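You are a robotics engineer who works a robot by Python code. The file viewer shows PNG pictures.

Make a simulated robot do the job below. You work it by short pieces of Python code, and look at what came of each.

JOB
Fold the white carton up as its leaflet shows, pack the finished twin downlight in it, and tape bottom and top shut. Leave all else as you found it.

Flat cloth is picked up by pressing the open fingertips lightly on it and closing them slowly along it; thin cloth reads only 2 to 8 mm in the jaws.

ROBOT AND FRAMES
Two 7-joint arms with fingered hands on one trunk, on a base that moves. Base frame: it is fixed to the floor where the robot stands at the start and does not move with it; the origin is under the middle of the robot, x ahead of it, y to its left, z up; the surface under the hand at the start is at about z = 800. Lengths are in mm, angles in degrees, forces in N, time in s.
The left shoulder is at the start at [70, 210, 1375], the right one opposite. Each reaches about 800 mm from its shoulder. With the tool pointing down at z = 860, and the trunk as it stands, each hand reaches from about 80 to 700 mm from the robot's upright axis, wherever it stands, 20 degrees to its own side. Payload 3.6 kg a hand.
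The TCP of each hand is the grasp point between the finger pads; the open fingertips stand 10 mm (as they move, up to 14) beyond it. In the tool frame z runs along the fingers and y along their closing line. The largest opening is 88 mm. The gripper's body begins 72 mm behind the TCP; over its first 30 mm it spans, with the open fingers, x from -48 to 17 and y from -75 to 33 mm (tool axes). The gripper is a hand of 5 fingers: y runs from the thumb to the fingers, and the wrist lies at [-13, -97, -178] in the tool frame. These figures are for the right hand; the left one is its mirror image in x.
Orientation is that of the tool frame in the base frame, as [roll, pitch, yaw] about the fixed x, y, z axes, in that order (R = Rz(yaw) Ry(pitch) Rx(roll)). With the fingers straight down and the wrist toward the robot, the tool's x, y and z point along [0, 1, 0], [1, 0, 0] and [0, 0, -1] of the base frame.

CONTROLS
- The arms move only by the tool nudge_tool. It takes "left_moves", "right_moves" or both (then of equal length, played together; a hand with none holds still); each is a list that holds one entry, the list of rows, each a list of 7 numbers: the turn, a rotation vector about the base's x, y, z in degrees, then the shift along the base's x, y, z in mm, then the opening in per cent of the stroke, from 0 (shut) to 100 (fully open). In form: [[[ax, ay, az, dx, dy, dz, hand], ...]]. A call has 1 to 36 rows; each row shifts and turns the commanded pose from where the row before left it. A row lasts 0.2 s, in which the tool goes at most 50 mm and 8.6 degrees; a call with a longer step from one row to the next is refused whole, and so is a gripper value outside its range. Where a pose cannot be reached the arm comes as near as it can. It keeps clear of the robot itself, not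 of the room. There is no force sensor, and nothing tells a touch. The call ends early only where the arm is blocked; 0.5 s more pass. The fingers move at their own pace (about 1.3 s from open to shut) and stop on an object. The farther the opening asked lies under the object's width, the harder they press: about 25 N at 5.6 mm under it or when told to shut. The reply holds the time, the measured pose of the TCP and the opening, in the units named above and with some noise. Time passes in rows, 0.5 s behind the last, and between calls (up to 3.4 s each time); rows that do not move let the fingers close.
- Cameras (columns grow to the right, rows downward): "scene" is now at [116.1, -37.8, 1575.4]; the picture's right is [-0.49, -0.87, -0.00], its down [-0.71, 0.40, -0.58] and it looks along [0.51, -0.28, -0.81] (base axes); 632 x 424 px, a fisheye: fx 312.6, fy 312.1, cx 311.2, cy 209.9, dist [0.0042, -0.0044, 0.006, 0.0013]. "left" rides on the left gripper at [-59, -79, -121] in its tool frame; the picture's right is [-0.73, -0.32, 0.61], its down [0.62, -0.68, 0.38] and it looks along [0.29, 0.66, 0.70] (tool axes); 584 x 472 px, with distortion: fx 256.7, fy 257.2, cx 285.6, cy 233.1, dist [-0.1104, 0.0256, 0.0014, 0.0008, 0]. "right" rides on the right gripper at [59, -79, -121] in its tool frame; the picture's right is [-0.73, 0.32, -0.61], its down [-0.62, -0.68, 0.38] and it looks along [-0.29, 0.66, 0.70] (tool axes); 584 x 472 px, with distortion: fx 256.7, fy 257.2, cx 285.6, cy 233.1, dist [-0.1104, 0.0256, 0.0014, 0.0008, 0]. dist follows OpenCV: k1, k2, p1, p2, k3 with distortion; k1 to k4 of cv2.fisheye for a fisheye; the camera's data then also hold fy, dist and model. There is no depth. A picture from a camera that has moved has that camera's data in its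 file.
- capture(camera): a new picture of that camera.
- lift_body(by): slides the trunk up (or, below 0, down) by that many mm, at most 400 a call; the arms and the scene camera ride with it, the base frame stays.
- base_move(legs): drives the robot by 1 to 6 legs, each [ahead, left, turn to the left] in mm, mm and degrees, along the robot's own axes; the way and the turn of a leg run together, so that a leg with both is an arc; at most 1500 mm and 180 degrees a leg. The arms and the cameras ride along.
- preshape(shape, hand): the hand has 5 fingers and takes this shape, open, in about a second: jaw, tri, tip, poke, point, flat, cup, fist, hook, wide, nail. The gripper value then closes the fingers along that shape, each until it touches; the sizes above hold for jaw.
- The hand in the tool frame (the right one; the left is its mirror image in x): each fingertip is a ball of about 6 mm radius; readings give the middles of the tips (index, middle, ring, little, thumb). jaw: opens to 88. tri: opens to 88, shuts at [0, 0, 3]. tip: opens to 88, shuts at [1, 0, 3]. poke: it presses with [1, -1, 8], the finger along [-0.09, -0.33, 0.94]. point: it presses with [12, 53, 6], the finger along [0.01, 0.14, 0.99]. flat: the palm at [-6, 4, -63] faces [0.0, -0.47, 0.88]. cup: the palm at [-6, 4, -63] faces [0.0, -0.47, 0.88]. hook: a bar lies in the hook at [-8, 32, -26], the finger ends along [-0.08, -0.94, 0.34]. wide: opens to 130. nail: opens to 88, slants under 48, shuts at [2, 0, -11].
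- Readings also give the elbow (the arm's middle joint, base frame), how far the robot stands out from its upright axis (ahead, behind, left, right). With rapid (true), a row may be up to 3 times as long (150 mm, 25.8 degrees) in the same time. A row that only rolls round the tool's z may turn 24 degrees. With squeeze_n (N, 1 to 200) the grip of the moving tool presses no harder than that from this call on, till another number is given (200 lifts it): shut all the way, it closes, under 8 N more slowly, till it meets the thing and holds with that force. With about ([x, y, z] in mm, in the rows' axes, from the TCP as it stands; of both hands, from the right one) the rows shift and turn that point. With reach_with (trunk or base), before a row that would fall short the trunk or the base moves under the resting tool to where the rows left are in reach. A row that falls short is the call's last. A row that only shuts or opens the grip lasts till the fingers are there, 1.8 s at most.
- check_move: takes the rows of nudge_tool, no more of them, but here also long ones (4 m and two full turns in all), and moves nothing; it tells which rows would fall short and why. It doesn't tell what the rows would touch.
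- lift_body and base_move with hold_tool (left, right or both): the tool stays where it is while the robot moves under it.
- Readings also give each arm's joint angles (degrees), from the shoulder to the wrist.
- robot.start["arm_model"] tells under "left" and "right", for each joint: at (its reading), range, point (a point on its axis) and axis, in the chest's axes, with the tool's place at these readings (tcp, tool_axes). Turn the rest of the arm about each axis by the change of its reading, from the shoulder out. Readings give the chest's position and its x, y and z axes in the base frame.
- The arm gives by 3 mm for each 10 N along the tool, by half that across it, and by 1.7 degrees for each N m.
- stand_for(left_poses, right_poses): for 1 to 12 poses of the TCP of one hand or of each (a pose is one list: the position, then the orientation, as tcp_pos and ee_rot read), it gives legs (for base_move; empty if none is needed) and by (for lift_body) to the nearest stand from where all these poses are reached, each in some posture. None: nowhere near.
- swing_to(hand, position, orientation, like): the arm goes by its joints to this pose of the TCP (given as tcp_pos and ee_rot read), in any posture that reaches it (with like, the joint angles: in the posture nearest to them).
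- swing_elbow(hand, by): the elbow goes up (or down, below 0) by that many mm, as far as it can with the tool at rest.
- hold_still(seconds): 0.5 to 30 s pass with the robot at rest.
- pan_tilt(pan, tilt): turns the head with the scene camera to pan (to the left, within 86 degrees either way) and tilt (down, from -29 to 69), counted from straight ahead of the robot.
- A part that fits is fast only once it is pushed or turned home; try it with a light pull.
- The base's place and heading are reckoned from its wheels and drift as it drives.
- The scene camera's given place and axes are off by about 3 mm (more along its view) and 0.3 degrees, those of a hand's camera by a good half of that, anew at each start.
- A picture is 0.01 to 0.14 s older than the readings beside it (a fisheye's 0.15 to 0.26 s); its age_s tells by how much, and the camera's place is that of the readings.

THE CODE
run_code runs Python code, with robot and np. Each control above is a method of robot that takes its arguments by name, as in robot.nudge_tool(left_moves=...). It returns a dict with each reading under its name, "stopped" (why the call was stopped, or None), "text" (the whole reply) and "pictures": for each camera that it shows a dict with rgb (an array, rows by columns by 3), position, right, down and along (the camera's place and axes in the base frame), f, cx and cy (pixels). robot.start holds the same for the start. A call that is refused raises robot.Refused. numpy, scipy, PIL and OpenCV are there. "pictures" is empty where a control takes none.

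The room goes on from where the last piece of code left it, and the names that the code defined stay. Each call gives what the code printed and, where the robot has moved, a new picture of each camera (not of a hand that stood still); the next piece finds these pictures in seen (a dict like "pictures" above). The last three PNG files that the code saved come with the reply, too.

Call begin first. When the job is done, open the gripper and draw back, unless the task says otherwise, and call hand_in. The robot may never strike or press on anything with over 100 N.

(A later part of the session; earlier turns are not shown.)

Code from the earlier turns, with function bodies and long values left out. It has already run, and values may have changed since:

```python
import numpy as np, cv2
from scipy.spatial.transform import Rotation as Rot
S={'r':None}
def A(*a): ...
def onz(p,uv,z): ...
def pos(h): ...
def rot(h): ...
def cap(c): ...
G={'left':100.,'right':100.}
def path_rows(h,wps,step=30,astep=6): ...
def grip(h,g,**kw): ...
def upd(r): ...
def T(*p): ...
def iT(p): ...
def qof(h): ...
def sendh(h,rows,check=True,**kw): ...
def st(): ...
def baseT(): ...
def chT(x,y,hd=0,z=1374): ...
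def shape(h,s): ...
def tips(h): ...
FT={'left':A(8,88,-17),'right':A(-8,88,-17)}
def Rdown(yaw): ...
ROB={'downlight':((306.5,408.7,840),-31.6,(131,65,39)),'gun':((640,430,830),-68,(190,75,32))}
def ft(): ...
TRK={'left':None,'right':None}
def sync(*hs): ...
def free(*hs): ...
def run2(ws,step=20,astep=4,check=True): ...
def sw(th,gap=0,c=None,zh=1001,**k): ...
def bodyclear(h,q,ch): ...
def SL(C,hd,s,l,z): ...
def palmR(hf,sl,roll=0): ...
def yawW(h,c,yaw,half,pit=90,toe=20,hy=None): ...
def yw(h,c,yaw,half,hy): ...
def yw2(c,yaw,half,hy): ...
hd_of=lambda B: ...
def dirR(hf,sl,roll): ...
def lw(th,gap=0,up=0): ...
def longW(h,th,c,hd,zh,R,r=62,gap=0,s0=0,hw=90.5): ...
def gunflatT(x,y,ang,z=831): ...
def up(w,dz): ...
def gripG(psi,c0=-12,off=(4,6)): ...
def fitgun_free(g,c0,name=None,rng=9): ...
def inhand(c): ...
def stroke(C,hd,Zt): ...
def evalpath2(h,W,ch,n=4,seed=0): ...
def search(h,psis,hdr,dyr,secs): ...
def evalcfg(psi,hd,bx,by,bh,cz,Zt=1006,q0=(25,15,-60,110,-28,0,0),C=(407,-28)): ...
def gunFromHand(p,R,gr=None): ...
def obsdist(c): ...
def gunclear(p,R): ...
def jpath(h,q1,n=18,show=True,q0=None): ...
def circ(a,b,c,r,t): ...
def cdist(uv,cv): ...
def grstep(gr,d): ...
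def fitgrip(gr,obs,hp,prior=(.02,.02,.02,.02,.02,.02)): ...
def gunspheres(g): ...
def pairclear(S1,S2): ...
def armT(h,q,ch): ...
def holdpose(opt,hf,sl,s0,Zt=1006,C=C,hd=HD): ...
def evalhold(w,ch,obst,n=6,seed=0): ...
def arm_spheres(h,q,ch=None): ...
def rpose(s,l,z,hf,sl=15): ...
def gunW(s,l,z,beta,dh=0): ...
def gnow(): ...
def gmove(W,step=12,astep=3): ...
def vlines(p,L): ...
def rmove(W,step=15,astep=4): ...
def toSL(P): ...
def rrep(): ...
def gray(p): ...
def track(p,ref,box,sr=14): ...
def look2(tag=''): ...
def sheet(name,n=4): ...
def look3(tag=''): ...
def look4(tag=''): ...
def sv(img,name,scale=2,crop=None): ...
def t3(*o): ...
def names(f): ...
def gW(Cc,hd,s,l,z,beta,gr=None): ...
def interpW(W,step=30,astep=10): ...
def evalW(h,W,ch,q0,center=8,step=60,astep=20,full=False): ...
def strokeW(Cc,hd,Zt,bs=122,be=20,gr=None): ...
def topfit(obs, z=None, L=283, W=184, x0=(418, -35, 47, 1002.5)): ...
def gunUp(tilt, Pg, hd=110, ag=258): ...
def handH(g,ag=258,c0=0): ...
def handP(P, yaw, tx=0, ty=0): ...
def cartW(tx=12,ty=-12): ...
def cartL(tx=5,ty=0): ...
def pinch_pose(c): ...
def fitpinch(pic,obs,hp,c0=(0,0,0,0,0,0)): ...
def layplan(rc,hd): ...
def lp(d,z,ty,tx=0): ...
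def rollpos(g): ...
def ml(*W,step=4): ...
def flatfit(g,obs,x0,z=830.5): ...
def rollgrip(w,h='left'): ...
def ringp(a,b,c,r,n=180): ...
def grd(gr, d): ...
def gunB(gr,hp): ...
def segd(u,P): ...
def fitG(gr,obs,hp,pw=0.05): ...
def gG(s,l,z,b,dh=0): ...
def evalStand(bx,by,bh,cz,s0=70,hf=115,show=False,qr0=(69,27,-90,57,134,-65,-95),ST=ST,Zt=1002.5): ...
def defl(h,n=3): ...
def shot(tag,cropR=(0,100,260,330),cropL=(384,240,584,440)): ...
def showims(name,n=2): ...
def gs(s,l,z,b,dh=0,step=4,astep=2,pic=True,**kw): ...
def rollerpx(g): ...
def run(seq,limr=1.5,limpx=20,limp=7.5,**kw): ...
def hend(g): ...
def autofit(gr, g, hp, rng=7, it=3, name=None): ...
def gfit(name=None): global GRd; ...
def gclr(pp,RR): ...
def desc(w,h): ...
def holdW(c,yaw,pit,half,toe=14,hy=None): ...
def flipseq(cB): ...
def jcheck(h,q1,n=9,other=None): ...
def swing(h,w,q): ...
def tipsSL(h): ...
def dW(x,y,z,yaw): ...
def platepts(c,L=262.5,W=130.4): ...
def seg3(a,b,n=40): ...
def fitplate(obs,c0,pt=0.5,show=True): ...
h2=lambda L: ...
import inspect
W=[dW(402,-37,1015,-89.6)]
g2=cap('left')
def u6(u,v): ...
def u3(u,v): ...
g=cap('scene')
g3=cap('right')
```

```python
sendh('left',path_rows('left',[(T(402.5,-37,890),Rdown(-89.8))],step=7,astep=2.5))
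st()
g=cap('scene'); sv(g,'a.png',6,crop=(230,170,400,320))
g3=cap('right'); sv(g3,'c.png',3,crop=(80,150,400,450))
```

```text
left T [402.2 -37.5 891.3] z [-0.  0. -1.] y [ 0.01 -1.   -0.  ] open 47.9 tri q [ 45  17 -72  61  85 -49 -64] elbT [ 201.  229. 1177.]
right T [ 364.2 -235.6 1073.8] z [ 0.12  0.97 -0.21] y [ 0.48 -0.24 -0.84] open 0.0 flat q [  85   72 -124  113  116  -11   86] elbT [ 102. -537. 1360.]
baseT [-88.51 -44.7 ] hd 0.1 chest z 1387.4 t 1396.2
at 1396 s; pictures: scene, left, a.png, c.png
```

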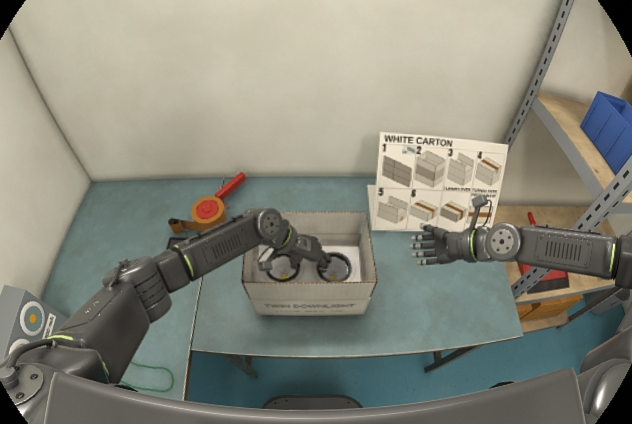

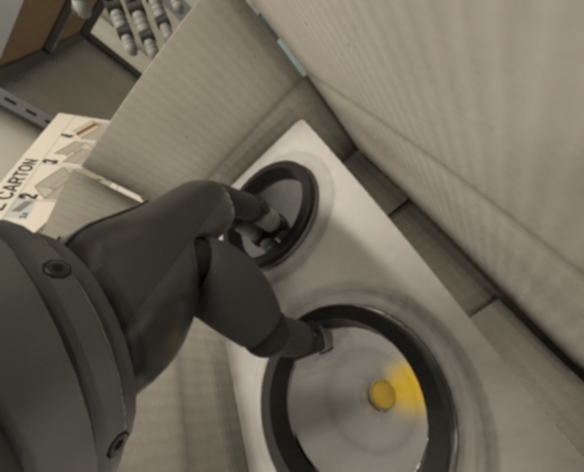

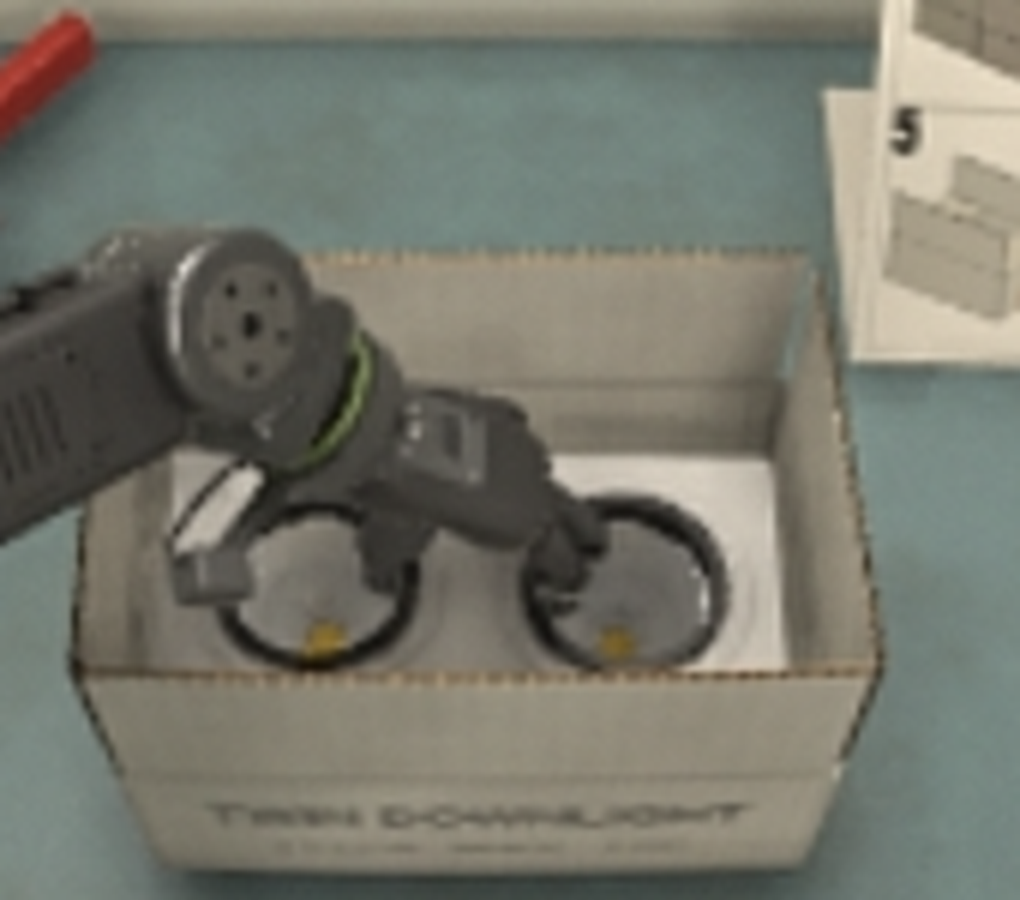

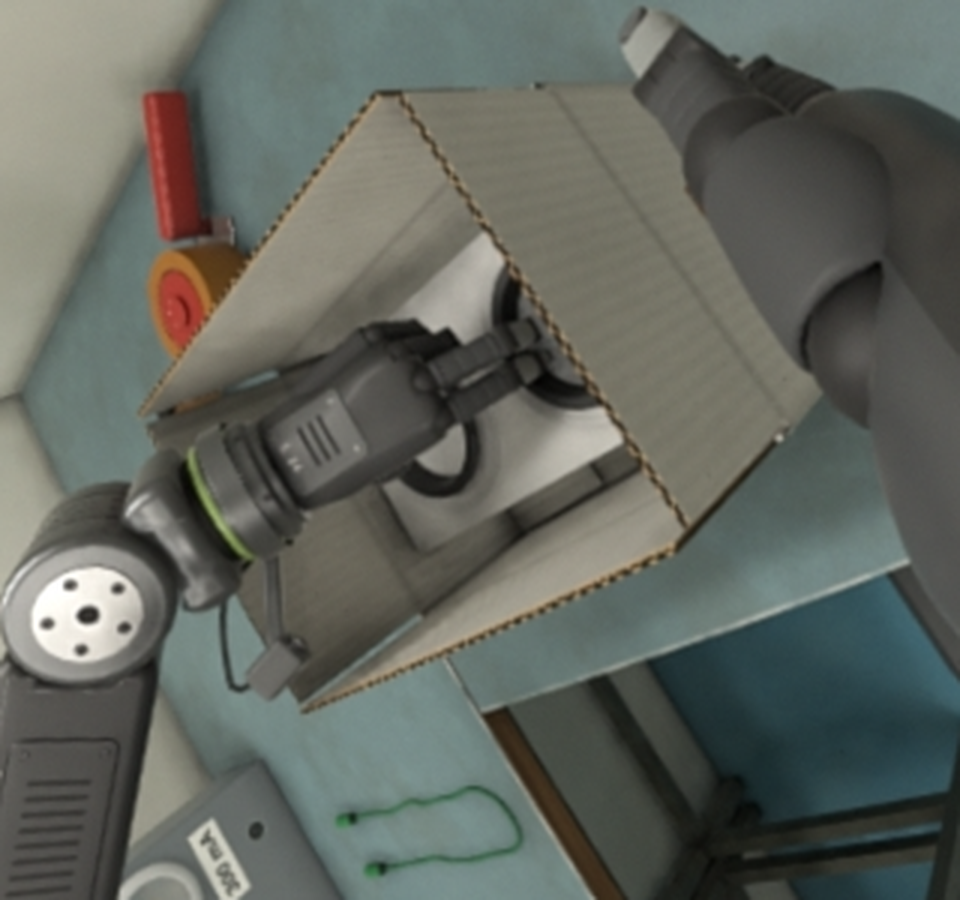

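```python
for z in (883,879,876.5,874.5):
    sendh('left',path_rows('left',[(T(402.5,-37,z),Rdown(-89.8))],step=4,astep=2.5))
    p=iT(pos('left')); print(z,np.round(p,1),S['r'].get('left_opening',None) if False else '', np.round(p[2]-z,1))
    if p[2]-z>3.0: break
st()
g2=cap('left'); sv(g2,'b.png',1.5)
```

```text
883 [402.2 -38.9 883.6]  0.6
879 [402.  -37.6 881.2]  2.2
876.5 [401.6 -38.3 881. ]  4.5
left T [401.6 -38.3 881. ] z [ 0. -0. -1.] y [ 0.01 -1.    0.  ] open 48.5 tri q [ 44  16 -72  58  86 -49 -67] elbT [ 199.  221. 1176.]
right T [ 361.9 -234.9 1074.5] z [ 0.12  0.97 -0.21] y [ 0.48 -0.24 -0.84] open 0.0 flat q [  85   72 -124  112  116  -11   86] elbT [ 102. -537. 1360.]
baseT [-88.51 -44.7 ] hd 0.1 chest z 1387.5 t 1398.2
at 1398 s; pictures: scene, left, b.png
```

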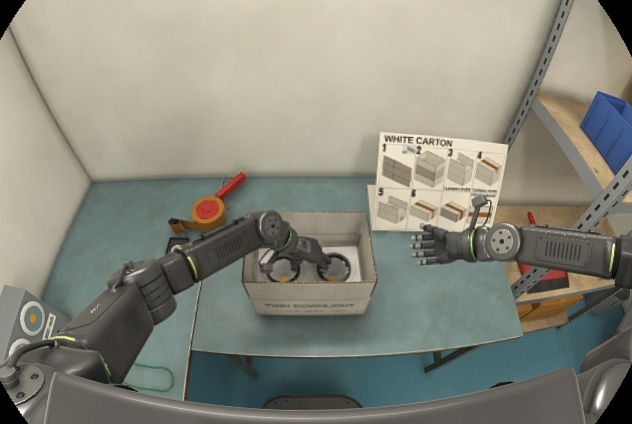

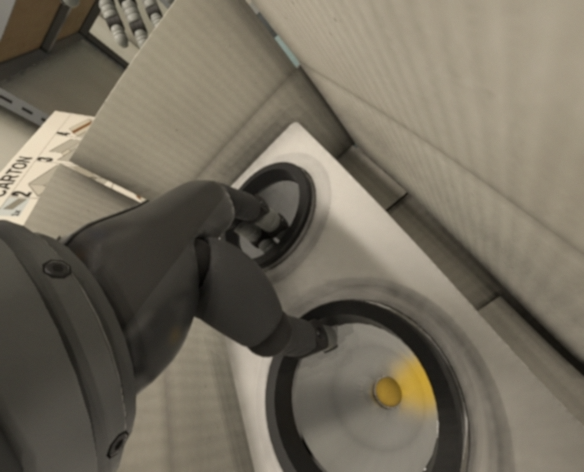

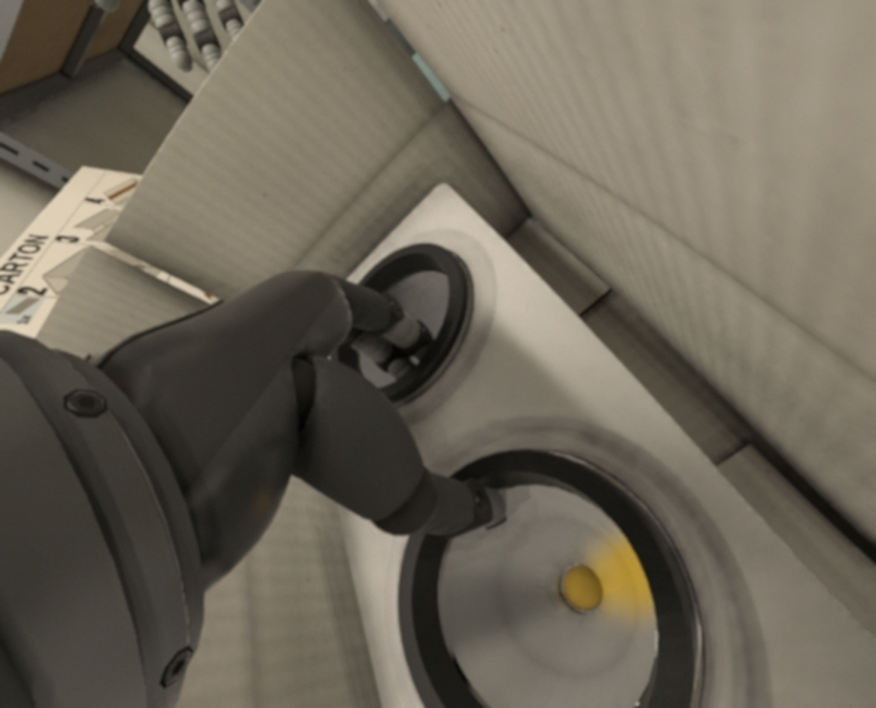

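```python
sendh('left',path_rows('left',[(T(402.5,-37,880),Rdown(-89.8))],step=4,astep=2.5))
grip('left',86)
st()
sendh('left',path_rows('left',[(T(402.5,-37,915),Rdown(-89.8))],step=7,astep=2.5))
st()
g=cap('scene'); sv(g,'a.png',6,crop=(230,170,400,320))
```

```text
left T [401.6 -39.3 880.7] z [ 0. -0. -1.] y [ 0.01 -1.    0.  ] open 74.7 tri q [ 44  16 -72  58  86 -49 -66] elbT [ 198.  223. 1176.]
right T [ 362.2 -235.3 1073.4] z [ 0.12  0.97 -0.21] y [ 0.48 -0.24 -0.84] open 0.0 flat q [  85   72 -124  113  116  -11   86] elbT [ 103. -538. 1363.]
baseT [-88.51 -44.7 ] hd 0.1 chest z 1387.5 t 1400.2
left T [402.2 -37.6 915.6] z [ 0.  0. -1.] y [ 0.01 -1.   -0.  ] open 74.7 tri q [ 47  20 -74  67  85 -50 -59] elbT [ 203.  246. 1189.]
right T [ 362.1 -235.3 1073.5] z [ 0.12  0.97 -0.21] y [ 0.48 -0.24 -0.84] open 0.0 flat q [  85   72 -124  113  116  -11   87] elbT [ 102. -535. 1359.]
baseT [-88.51 -44.7 ] hd 0.1 chest z 1386.2 t 1401.7
at 1402 s; pictures: scene, left, a.png
```

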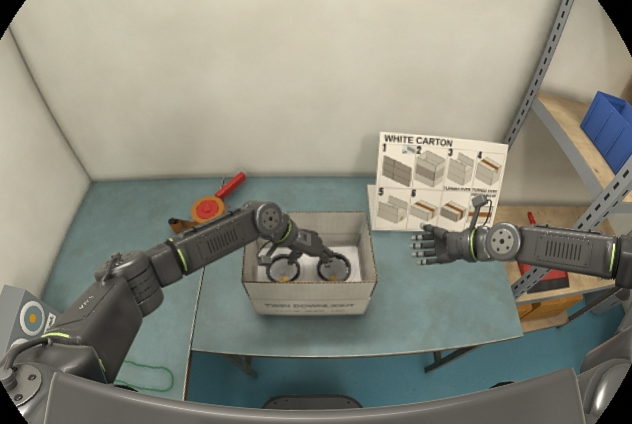

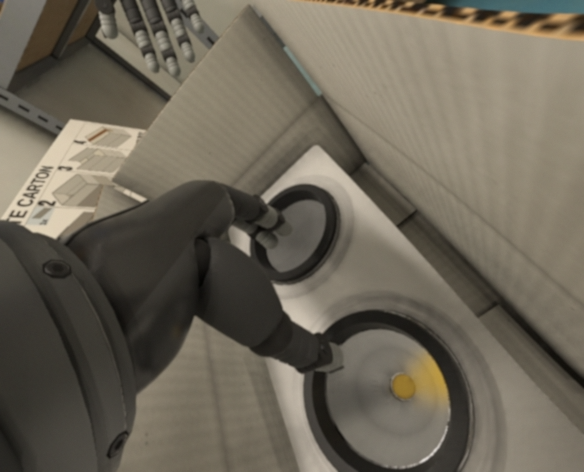

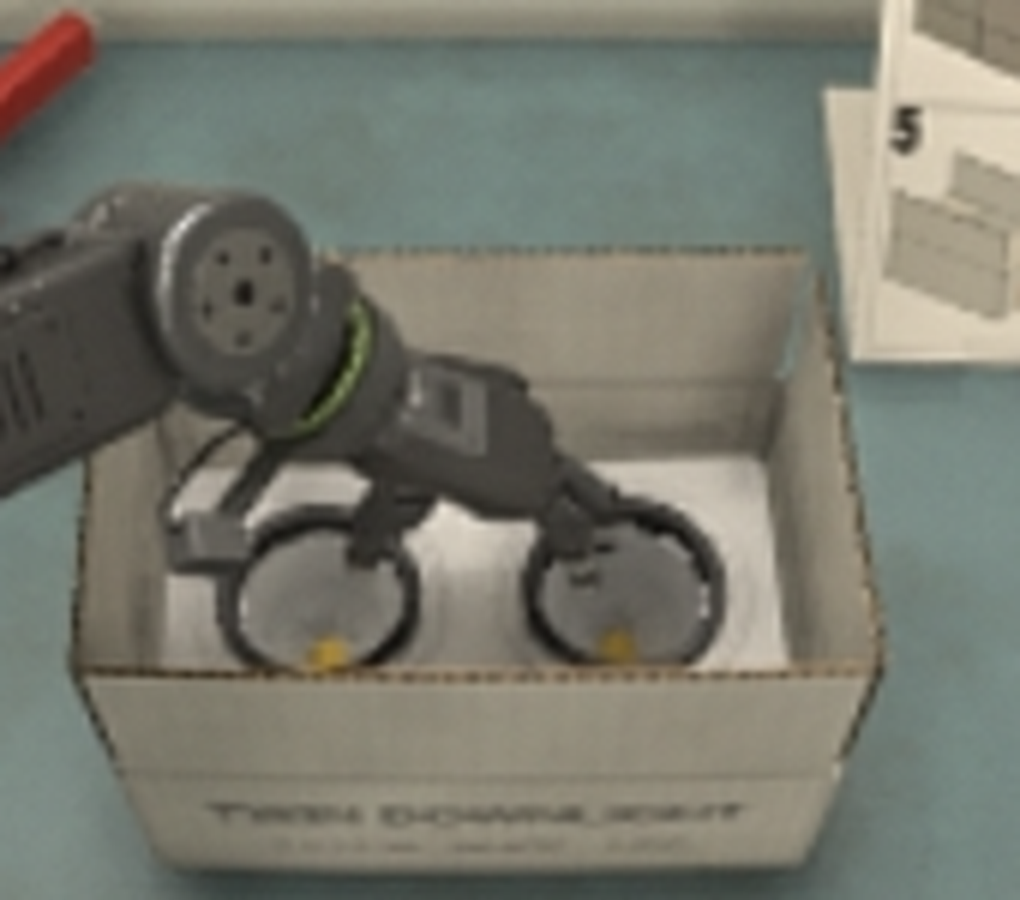

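```python
sendh('left',path_rows('left',[(T(402.5,-37,1060),Rdown(-89.8)),(T(400,40,1100),Rdown(-89.8))],step=20,astep=2.5))
free('left')
st()
g=cap('scene'); sv(g,'a.png',6,crop=(230,170,400,320))
g2=cap('left'); sv(g2,'b.png',2)
```

```text
left T [ 400.3   40.1 1100.9] z [ 0. -0. -1.] y [ 0.01 -1.    0.  ] open 74.7 tri q [ 58  40 -66  97  91 -67 -43] elbT [ 201.  343. 1266.]
right T [ 362.1 -234.8 1073.6] z [ 0.12  0.97 -0.21] y [ 0.48 -0.24 -0.84] open 0.0 flat q [  85   72 -124  112  116  -11   86] elbT [ 103. -537. 1362.]
baseT [-88.51 -44.7 ] hd 0.1 chest z 1388.5 t 1404.8
at 1405 s; pictures: scene, left, a.png, b.png
```

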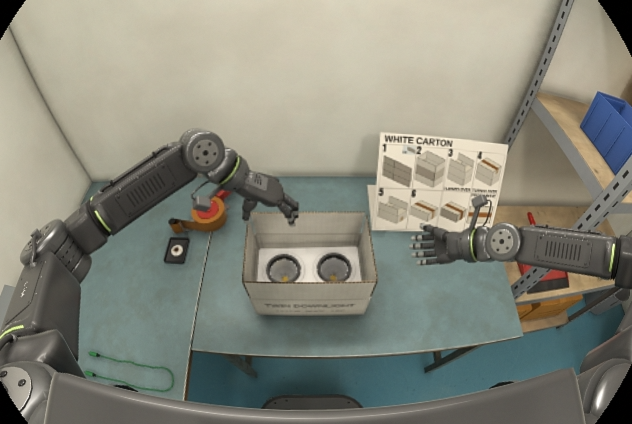

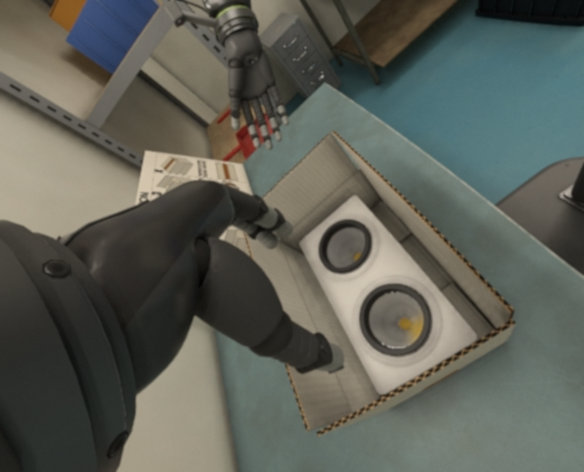

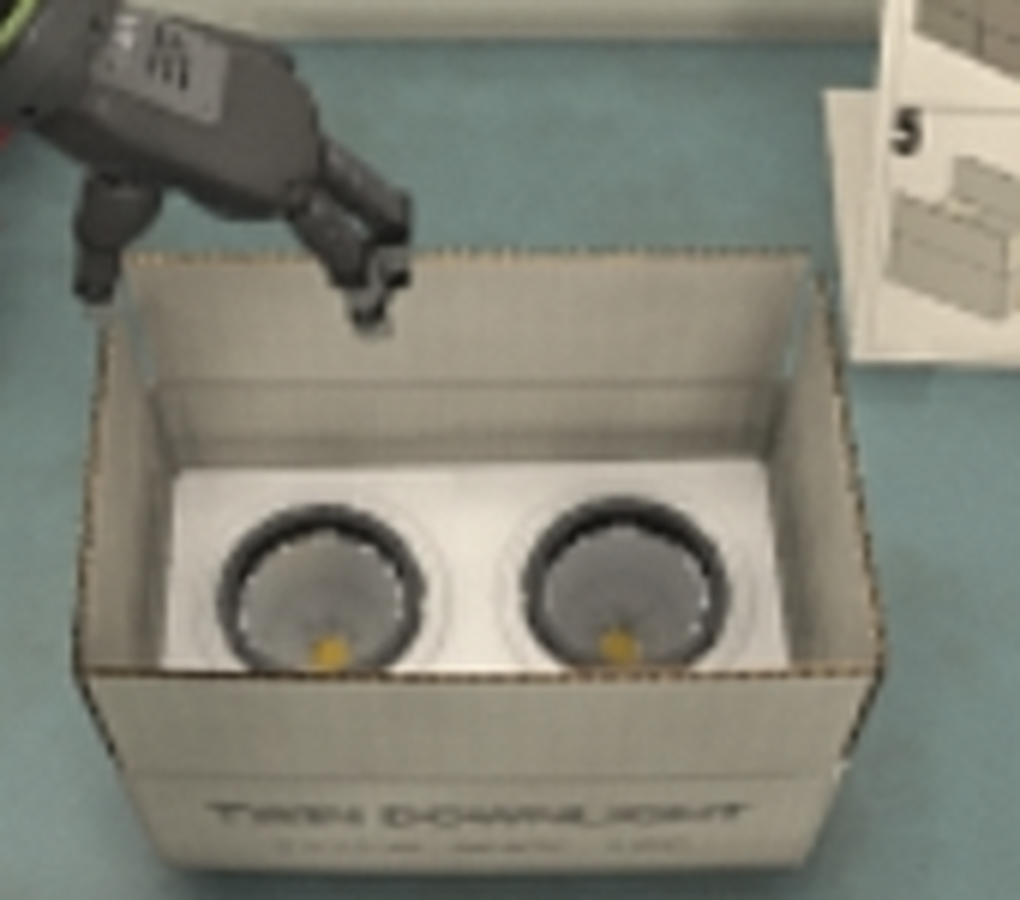

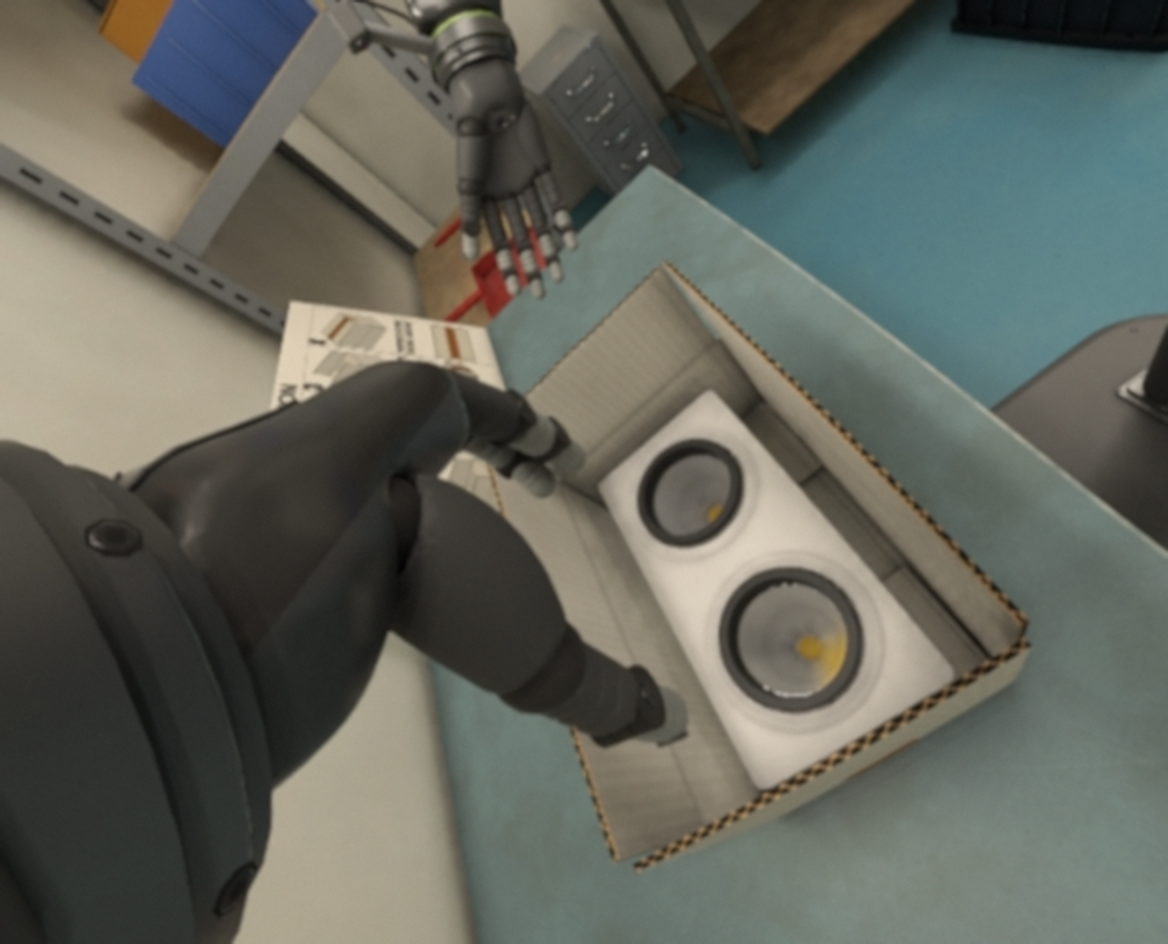

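```python
C0=(402,-37)
ZH=911
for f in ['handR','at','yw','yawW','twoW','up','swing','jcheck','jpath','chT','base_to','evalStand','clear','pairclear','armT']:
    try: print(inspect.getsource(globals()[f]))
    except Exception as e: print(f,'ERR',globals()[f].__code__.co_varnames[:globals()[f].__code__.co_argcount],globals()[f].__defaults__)
for th,gp in ((0,25),(0,0),(45,0),(90,0),(100,0)):
    wl,wr=sw(th,gp,c=C0,zh=ZH)
    print(th,np.round(wl[0]),np.round(wr[0]),np.round(iT(wl[1][:,2]),2),np.round(iT(wl[1][:,1]),2))
print(FT,ROB)
```

```text
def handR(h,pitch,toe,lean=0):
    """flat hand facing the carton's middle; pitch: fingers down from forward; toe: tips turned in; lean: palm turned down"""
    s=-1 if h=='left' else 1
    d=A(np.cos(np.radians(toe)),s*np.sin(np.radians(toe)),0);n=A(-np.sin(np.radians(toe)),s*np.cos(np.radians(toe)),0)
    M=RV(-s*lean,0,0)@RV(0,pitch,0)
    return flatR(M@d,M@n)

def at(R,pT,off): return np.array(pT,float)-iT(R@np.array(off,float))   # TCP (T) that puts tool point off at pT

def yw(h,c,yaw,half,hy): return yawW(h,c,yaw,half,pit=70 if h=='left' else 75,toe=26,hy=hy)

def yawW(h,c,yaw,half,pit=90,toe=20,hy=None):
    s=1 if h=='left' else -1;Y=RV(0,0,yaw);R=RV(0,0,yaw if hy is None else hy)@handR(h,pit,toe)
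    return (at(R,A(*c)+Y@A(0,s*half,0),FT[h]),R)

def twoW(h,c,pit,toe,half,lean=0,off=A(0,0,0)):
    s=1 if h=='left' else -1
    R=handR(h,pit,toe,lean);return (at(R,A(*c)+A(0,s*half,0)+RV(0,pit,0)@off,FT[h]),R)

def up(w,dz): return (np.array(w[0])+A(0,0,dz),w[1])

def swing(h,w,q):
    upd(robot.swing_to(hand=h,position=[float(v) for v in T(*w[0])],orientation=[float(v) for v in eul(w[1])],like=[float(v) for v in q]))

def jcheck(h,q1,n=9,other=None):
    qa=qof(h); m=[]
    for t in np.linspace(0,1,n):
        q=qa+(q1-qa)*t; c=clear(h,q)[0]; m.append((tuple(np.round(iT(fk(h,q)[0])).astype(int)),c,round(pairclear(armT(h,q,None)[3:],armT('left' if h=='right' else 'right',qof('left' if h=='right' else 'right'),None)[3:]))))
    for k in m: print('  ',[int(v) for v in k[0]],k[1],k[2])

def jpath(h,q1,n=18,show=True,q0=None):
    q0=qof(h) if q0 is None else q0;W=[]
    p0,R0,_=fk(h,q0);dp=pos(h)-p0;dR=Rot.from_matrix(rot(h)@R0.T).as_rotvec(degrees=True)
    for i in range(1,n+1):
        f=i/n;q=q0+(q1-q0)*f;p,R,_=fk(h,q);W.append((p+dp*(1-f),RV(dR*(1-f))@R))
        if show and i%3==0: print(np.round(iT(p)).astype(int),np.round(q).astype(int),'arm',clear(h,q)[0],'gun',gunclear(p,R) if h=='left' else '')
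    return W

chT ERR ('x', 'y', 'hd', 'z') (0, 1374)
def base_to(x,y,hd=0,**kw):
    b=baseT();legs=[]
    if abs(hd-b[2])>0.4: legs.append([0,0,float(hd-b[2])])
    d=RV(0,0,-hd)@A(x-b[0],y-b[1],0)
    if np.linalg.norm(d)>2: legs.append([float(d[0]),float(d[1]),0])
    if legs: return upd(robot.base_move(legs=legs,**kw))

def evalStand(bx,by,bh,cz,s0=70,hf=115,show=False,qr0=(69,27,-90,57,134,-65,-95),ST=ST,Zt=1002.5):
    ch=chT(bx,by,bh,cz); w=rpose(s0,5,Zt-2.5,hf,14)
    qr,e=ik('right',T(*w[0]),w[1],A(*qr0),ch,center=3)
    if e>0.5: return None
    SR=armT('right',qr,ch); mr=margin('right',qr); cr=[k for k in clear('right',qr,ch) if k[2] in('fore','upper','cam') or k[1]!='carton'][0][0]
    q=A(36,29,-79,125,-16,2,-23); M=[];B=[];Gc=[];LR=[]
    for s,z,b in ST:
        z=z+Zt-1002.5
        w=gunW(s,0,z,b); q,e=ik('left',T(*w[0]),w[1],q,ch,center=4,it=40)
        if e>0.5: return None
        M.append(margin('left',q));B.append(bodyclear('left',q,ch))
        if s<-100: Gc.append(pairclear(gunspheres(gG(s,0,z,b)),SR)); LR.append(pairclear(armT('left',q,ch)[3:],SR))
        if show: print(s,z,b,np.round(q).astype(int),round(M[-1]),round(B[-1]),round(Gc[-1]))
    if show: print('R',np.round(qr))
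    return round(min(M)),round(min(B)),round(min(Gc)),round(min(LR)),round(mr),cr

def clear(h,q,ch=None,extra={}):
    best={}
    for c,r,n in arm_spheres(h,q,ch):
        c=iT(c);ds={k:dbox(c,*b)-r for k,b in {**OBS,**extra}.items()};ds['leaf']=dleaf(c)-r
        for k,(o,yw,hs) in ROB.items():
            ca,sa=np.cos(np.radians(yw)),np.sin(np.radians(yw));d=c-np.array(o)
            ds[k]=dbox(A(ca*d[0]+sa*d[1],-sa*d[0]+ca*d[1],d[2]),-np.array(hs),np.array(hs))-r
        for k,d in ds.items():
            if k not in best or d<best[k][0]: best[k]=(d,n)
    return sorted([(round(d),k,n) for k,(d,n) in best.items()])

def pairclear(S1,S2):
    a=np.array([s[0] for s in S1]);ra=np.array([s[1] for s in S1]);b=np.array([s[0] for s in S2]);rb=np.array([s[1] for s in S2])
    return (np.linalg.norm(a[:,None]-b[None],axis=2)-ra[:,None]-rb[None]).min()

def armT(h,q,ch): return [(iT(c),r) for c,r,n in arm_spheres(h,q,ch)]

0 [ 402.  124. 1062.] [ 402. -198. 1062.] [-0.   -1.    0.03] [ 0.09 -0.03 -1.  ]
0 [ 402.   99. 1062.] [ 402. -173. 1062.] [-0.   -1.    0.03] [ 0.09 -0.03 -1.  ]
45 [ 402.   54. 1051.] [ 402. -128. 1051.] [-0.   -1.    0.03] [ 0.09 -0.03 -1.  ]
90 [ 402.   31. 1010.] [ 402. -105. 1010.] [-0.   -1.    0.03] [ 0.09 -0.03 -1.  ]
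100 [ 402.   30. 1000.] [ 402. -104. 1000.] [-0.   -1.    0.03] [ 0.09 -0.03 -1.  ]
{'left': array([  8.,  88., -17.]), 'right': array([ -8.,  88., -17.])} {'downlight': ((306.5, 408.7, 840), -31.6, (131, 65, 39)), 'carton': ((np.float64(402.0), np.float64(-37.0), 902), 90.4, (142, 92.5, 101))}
at 1405 s; pictures: none, as the robot has not moved
```

```python
ROB.pop('downlight',None)
seq=[sw(0,30,c=C0,zh=ZH),sw(0,0,c=C0,zh=ZH),sw(45,0,c=C0,zh=ZH),sw(90,0,c=C0,zh=ZH),sw(100,0,c=C0,zh=ZH)]
b=baseT()
for cz in (1387,1340,1300,1260):
    ch=chT(b[0],b[1],b[2],cz)
    for i,h in enumerate(('left','right')):
        W=[(iT(pos(h))+A(0,0,cz-1387),rot(h)),up(seq[0][i],70)]+[s[i] for s in seq]
        res=evalW(h,W,ch,qof(h),full=True)
        print(cz,h,'err',round(max(r[1] for r in res),1),'marg',round(min(r[2] for r in res)),'body',round(min(r[3] for r in res)),np.round(res[-1][0]).astype(int))
```

```text
1387 left err 0.0 marg 13 body 217 [ 33  38 -55  78 107 -53  92]
1387 right err 0.0 marg 23 body 210 [ 33  37 -56  78 106 -52  93]
1340 left err 0.0 marg 13 body 236 [ 37  43 -58  86 108 -52  99]
1340 right err 0.0 marg 23 body 229 [ 38  42 -59  87 107 -51 101]
1300 left err 0.0 marg 12 body 246 [ 42  47 -61  92 109 -52 105]
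1300 right err 0.0 marg 20 body 239 [ 42  46 -61  93 108 -51 107]
1260 left err 0.0 marg 11 body 255 [ 48  50 -64  97 111 -51 110]
1260 right err 0.0 marg 17 body 248 [ 48  49 -64  97 109 -51 112]
at 1405 s; pictures: none, as the robot has not moved
```

```python
wl,wr=seq[0]
sendh('left',path_rows('left',[(T(400,120,1140),Rdown(-89.8))],step=30))
shape('left','flat'); G['left']=100.0
free()
run2([(up(wl,90),up(wr,30))],step=25,astep=6)
run2([(wl,wr)],step=20)
st()
print(np.round(tips('left')),np.round(tips('right')))
g=cap('scene'); sv(g,'a.png',4,crop=(180,130,440,330))
```

```text
left T [ 402.1  127.9 1063.1] z [-0.   -1.    0.03] y [ 0.09 -0.04 -1.  ] open 80.7 flat q [ 56  58 -85  84 138 -50  78] elbT [ 138.  410. 1287.]
right T [ 402.  -203.1 1062.3] z [-0.    1.    0.04] y [ 0.09  0.04 -0.99] open 0.0 flat q [ 64  57 -97  86 146 -45  74] elbT [ 154. -498. 1303.]
baseT [-88.51 -44.7 ] hd 0.1 chest z 1389.2 t 1415.5
[[ 419.  145.  984.]
 [ 401.  141.  974.]
 [ 383.  145.  977.]
 [ 362.  157.  994.]
 [ 441.  166. 1018.]] [[ 418. -221.  982.]
 [ 402. -216.  972.]
 [ 382. -219.  977.]
 [ 362. -232.  993.]
 [ 440. -241. 1017.]]
at 1415 s; pictures: scene, right, left, a.png
```

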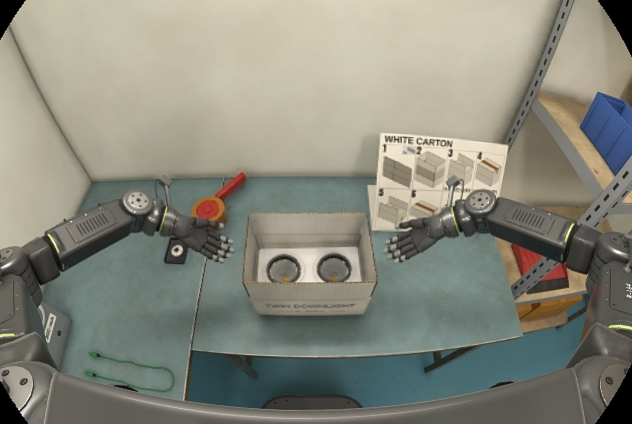

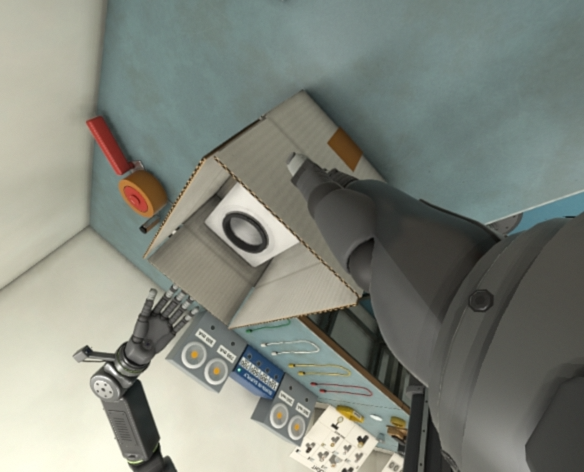

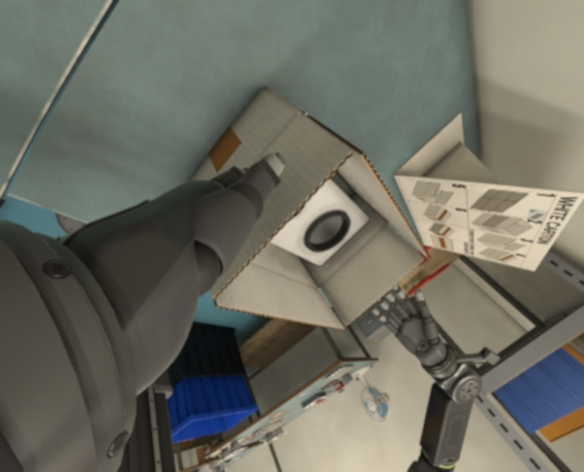

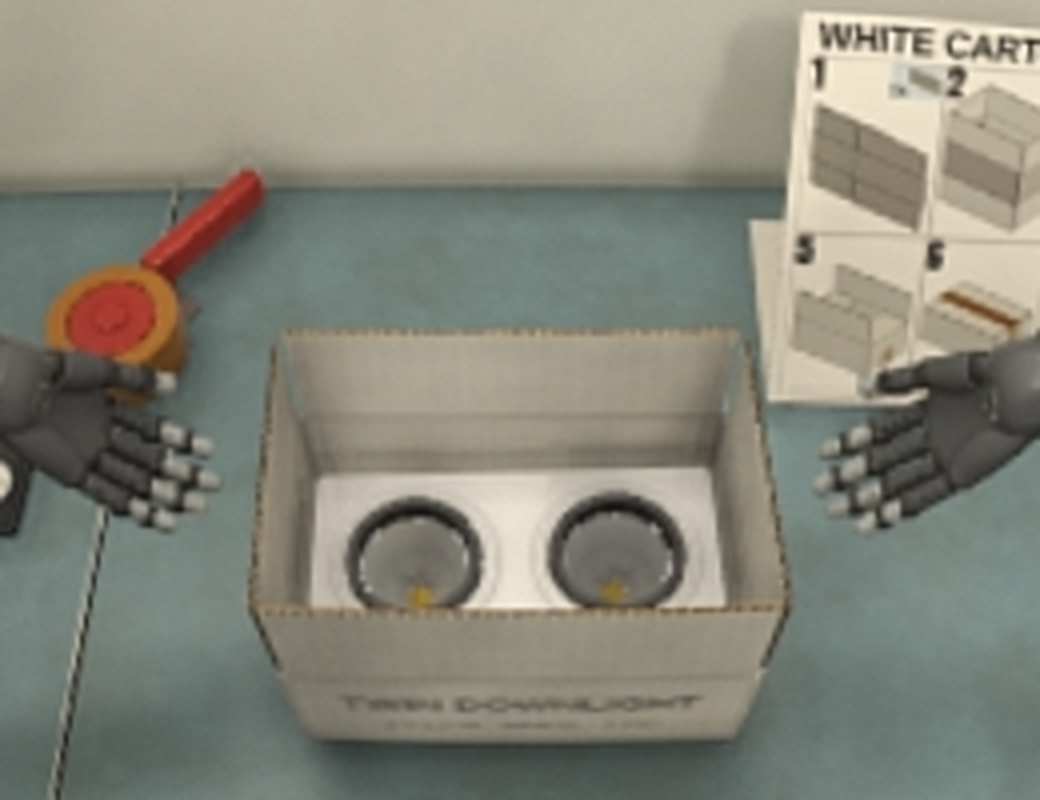

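```python
sync()
run2([sw(th,0,c=C0,zh=ZH) for th in (0,12,25,38,50)],step=8)
st()
g=cap('scene'); sv(g,'a.png',4,crop=(180,130,440,330))
```

```text
left T [ 400.9   51.2 1047.1] z [-0.01 -1.    0.02] y [ 0.09 -0.02 -1.  ] open 80.7 flat q [ 58  50 -90  87 133 -40  86] elbT [ 167.  385. 1274.]
right T [ 402.3 -124.  1046.7] z [-0.    1.    0.01] y [ 0.08  0.01 -1.  ] open 0.0 flat q [  65   49 -100   88  139  -35   85] elbT [ 185. -468. 1290.]
baseT [-88.51 -44.7 ] hd 0.1 chest z 1387.9 t 1418.5
at 1418 s; pictures: scene, right, left, a.png
```

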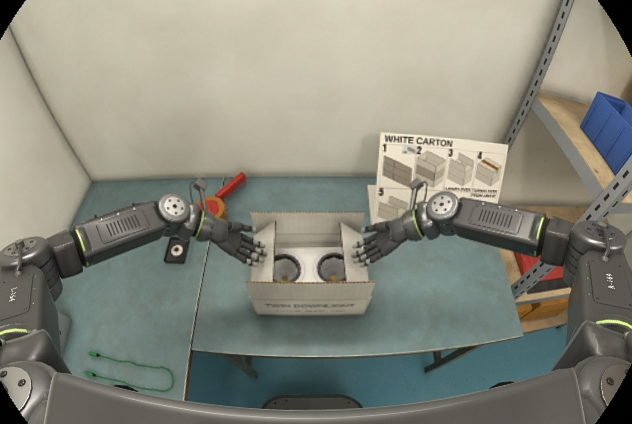

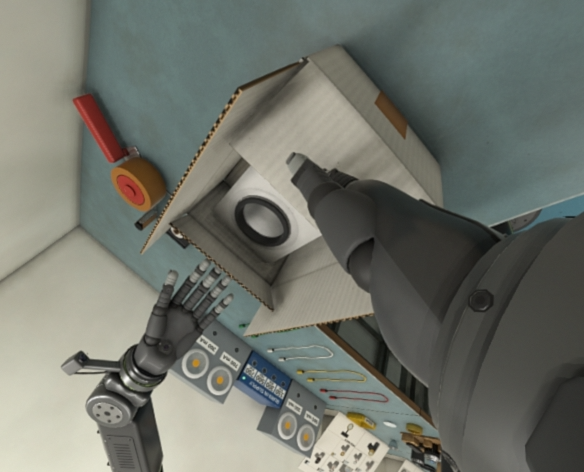

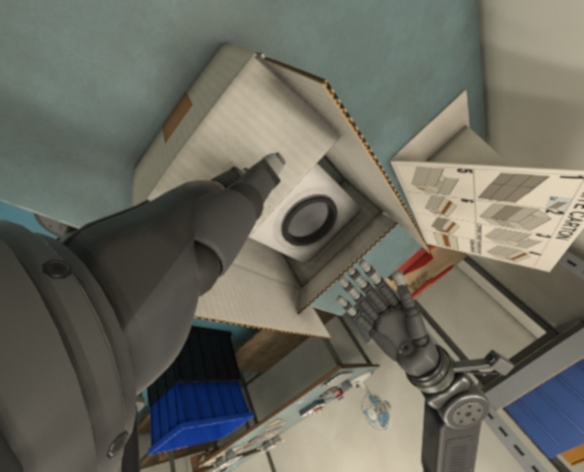

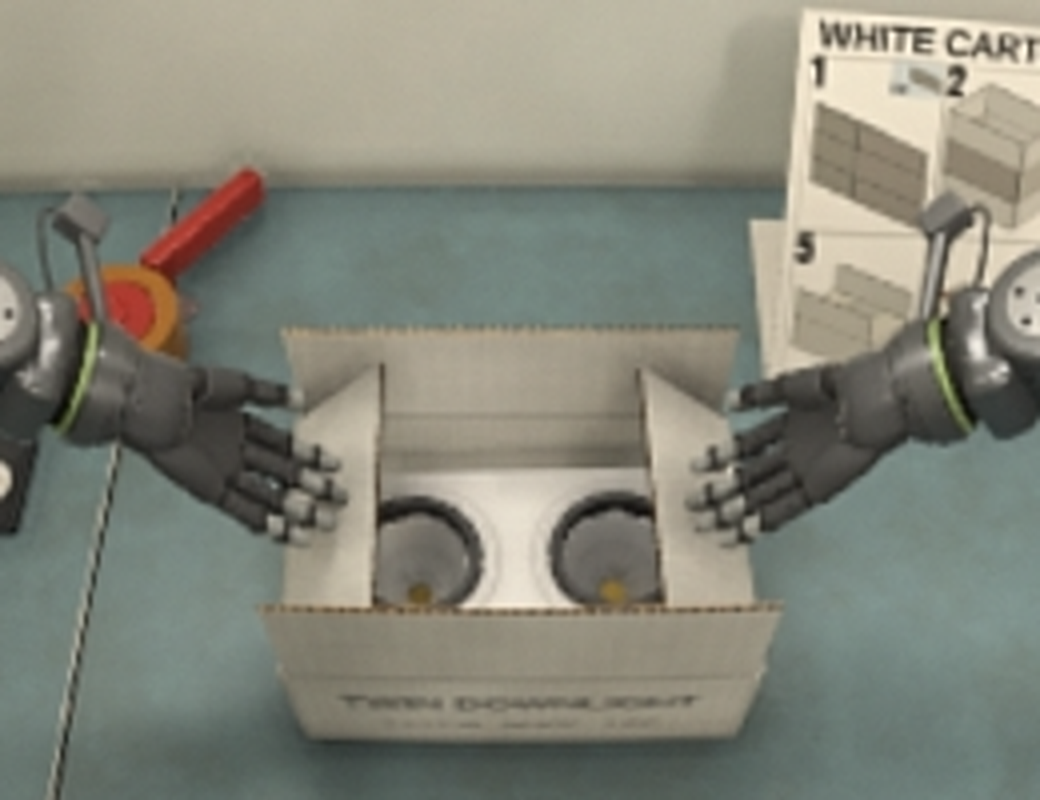

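```python
run2([sw(th,0,c=C0,zh=ZH) for th in (62,75,88)],step=8)
def dd(h):
    return np.round(iT(pos(h))-iT(TRK[h][0]),1), np.round(iT(Rot.from_matrix(rot(h)@TRK[h][1].T).as_rotvec(degrees=True)),1)
print(88,dd('left'),dd('right'))
for th in (94,97,100):
    run2([sw(th,0,c=C0,zh=ZH)],step=4)
    print(th,dd('left'),dd('right'))
g=cap('scene'); sv(g,'a.png',4,crop=(180,130,440,330))
```

```text
88 (array([-0.4,  1. ,  2.1]), array([ 0.4, -0.3,  0.3])) (array([0.6, 0. , 1.5]), array([-0.6, -0. ,  0. ]))
94 (array([-0.6, -1. ,  2.2]), array([ 0.2, -0.1,  0.3])) (array([0.5, 1. , 0.1]), array([-0.3, -0. , -0. ]))
97 (array([-1.2,  0.3,  2.1]), array([-0. , -0.1,  0.3])) (array([-0.8,  1.4,  1.8]), array([-0.1, -0. ,  0.1]))
100 (array([-1.7, -1.3,  2.3]), array([-0.2, -0. ,  0.3])) (array([-0.9,  1. , -0. ]), array([-0.1,  0.1,  0.2]))
at 1423 s; pictures: scene, right, left, a.png
```

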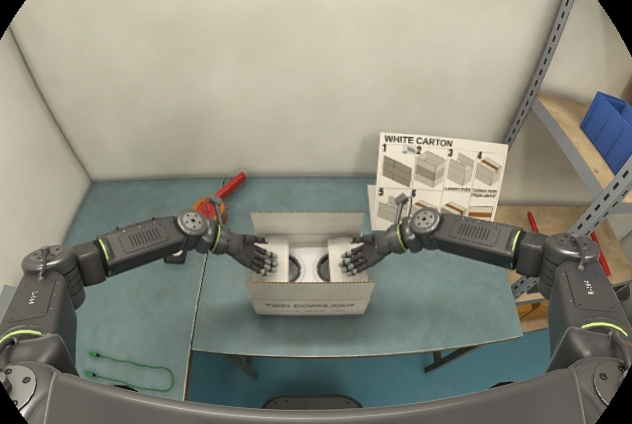

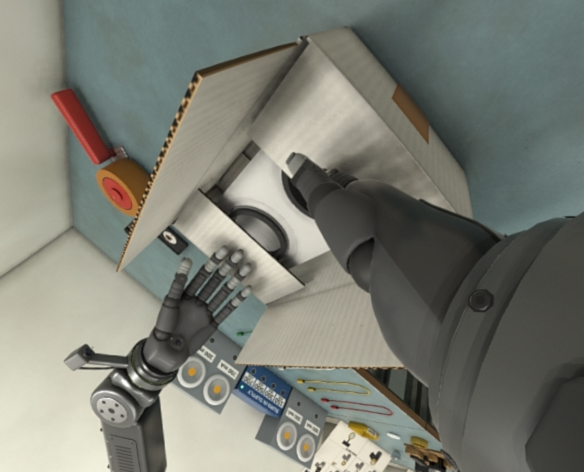

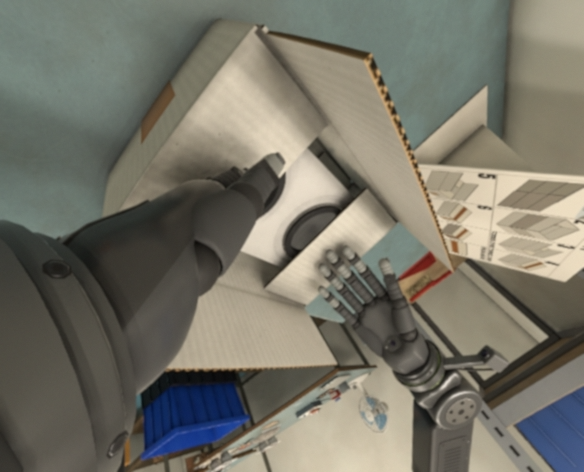

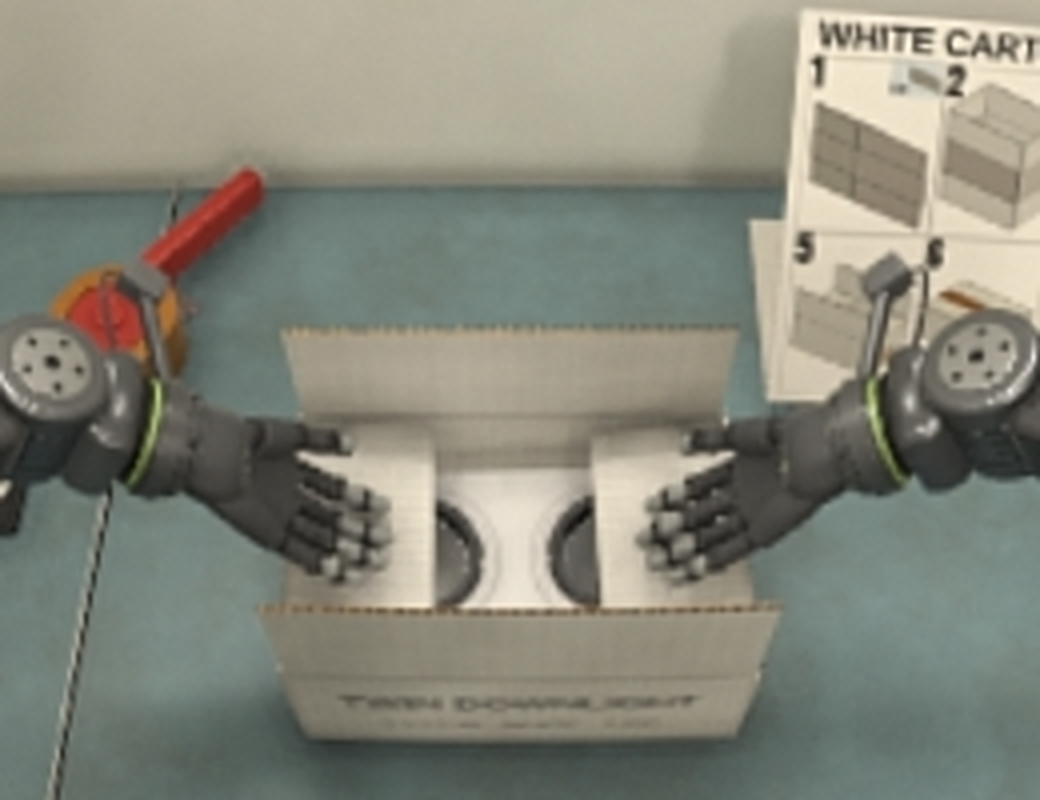

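```python
def ddm(n=3):
    o={h:[] for h in ('left','right')}
    for i in range(n):
        if i: upd(robot.capture(camera='left'))
        for h in o: o[h].append(np.r_[dd(h)])
    return {h:np.round(np.mean(o[h],0),1) for h in o}
b0=ddm();print(b0)
thl=thr=100
for k in range(4):
    thl+=2.5;thr+=2.5
    run2([(sw(thl,0,c=C0,zh=ZH)[0],sw(thr,0,c=C0,zh=ZH)[1])],step=4)
    d=ddm();print(thl,d)
    if max(d['left'][2]-b0['left'][2],d['right'][2]-b0['right'][2])>1.3: break
g=cap('left'); sv(g,'a.png',4,crop=(230,130,440,340))
g=cap('right'); sv(g,'b.png',4,crop=(140,130,350,340))
```

```text
{'left': array([-1.7, -1.3,  2.3, -0.2,  0. ,  0.3]), 'right': array([-0.9,  1. ,  0. , -0.1,  0.1,  0.2])}
102.5 {'left': array([-1.6, -1. ,  1.1, -0.1,  0. ,  0.3]), 'right': array([-0.8,  1.3,  0.2, -0.2,  0.2,  0.1])}
105.0 {'left': array([-0.2,  0.6,  0. , -0.2,  0. ,  0.2]), 'right': array([-0.7,  1. ,  1.9, -0.1,  0.3,  0.2])}
at 1425 s; pictures: scene, right, left, a.png, b.png
```

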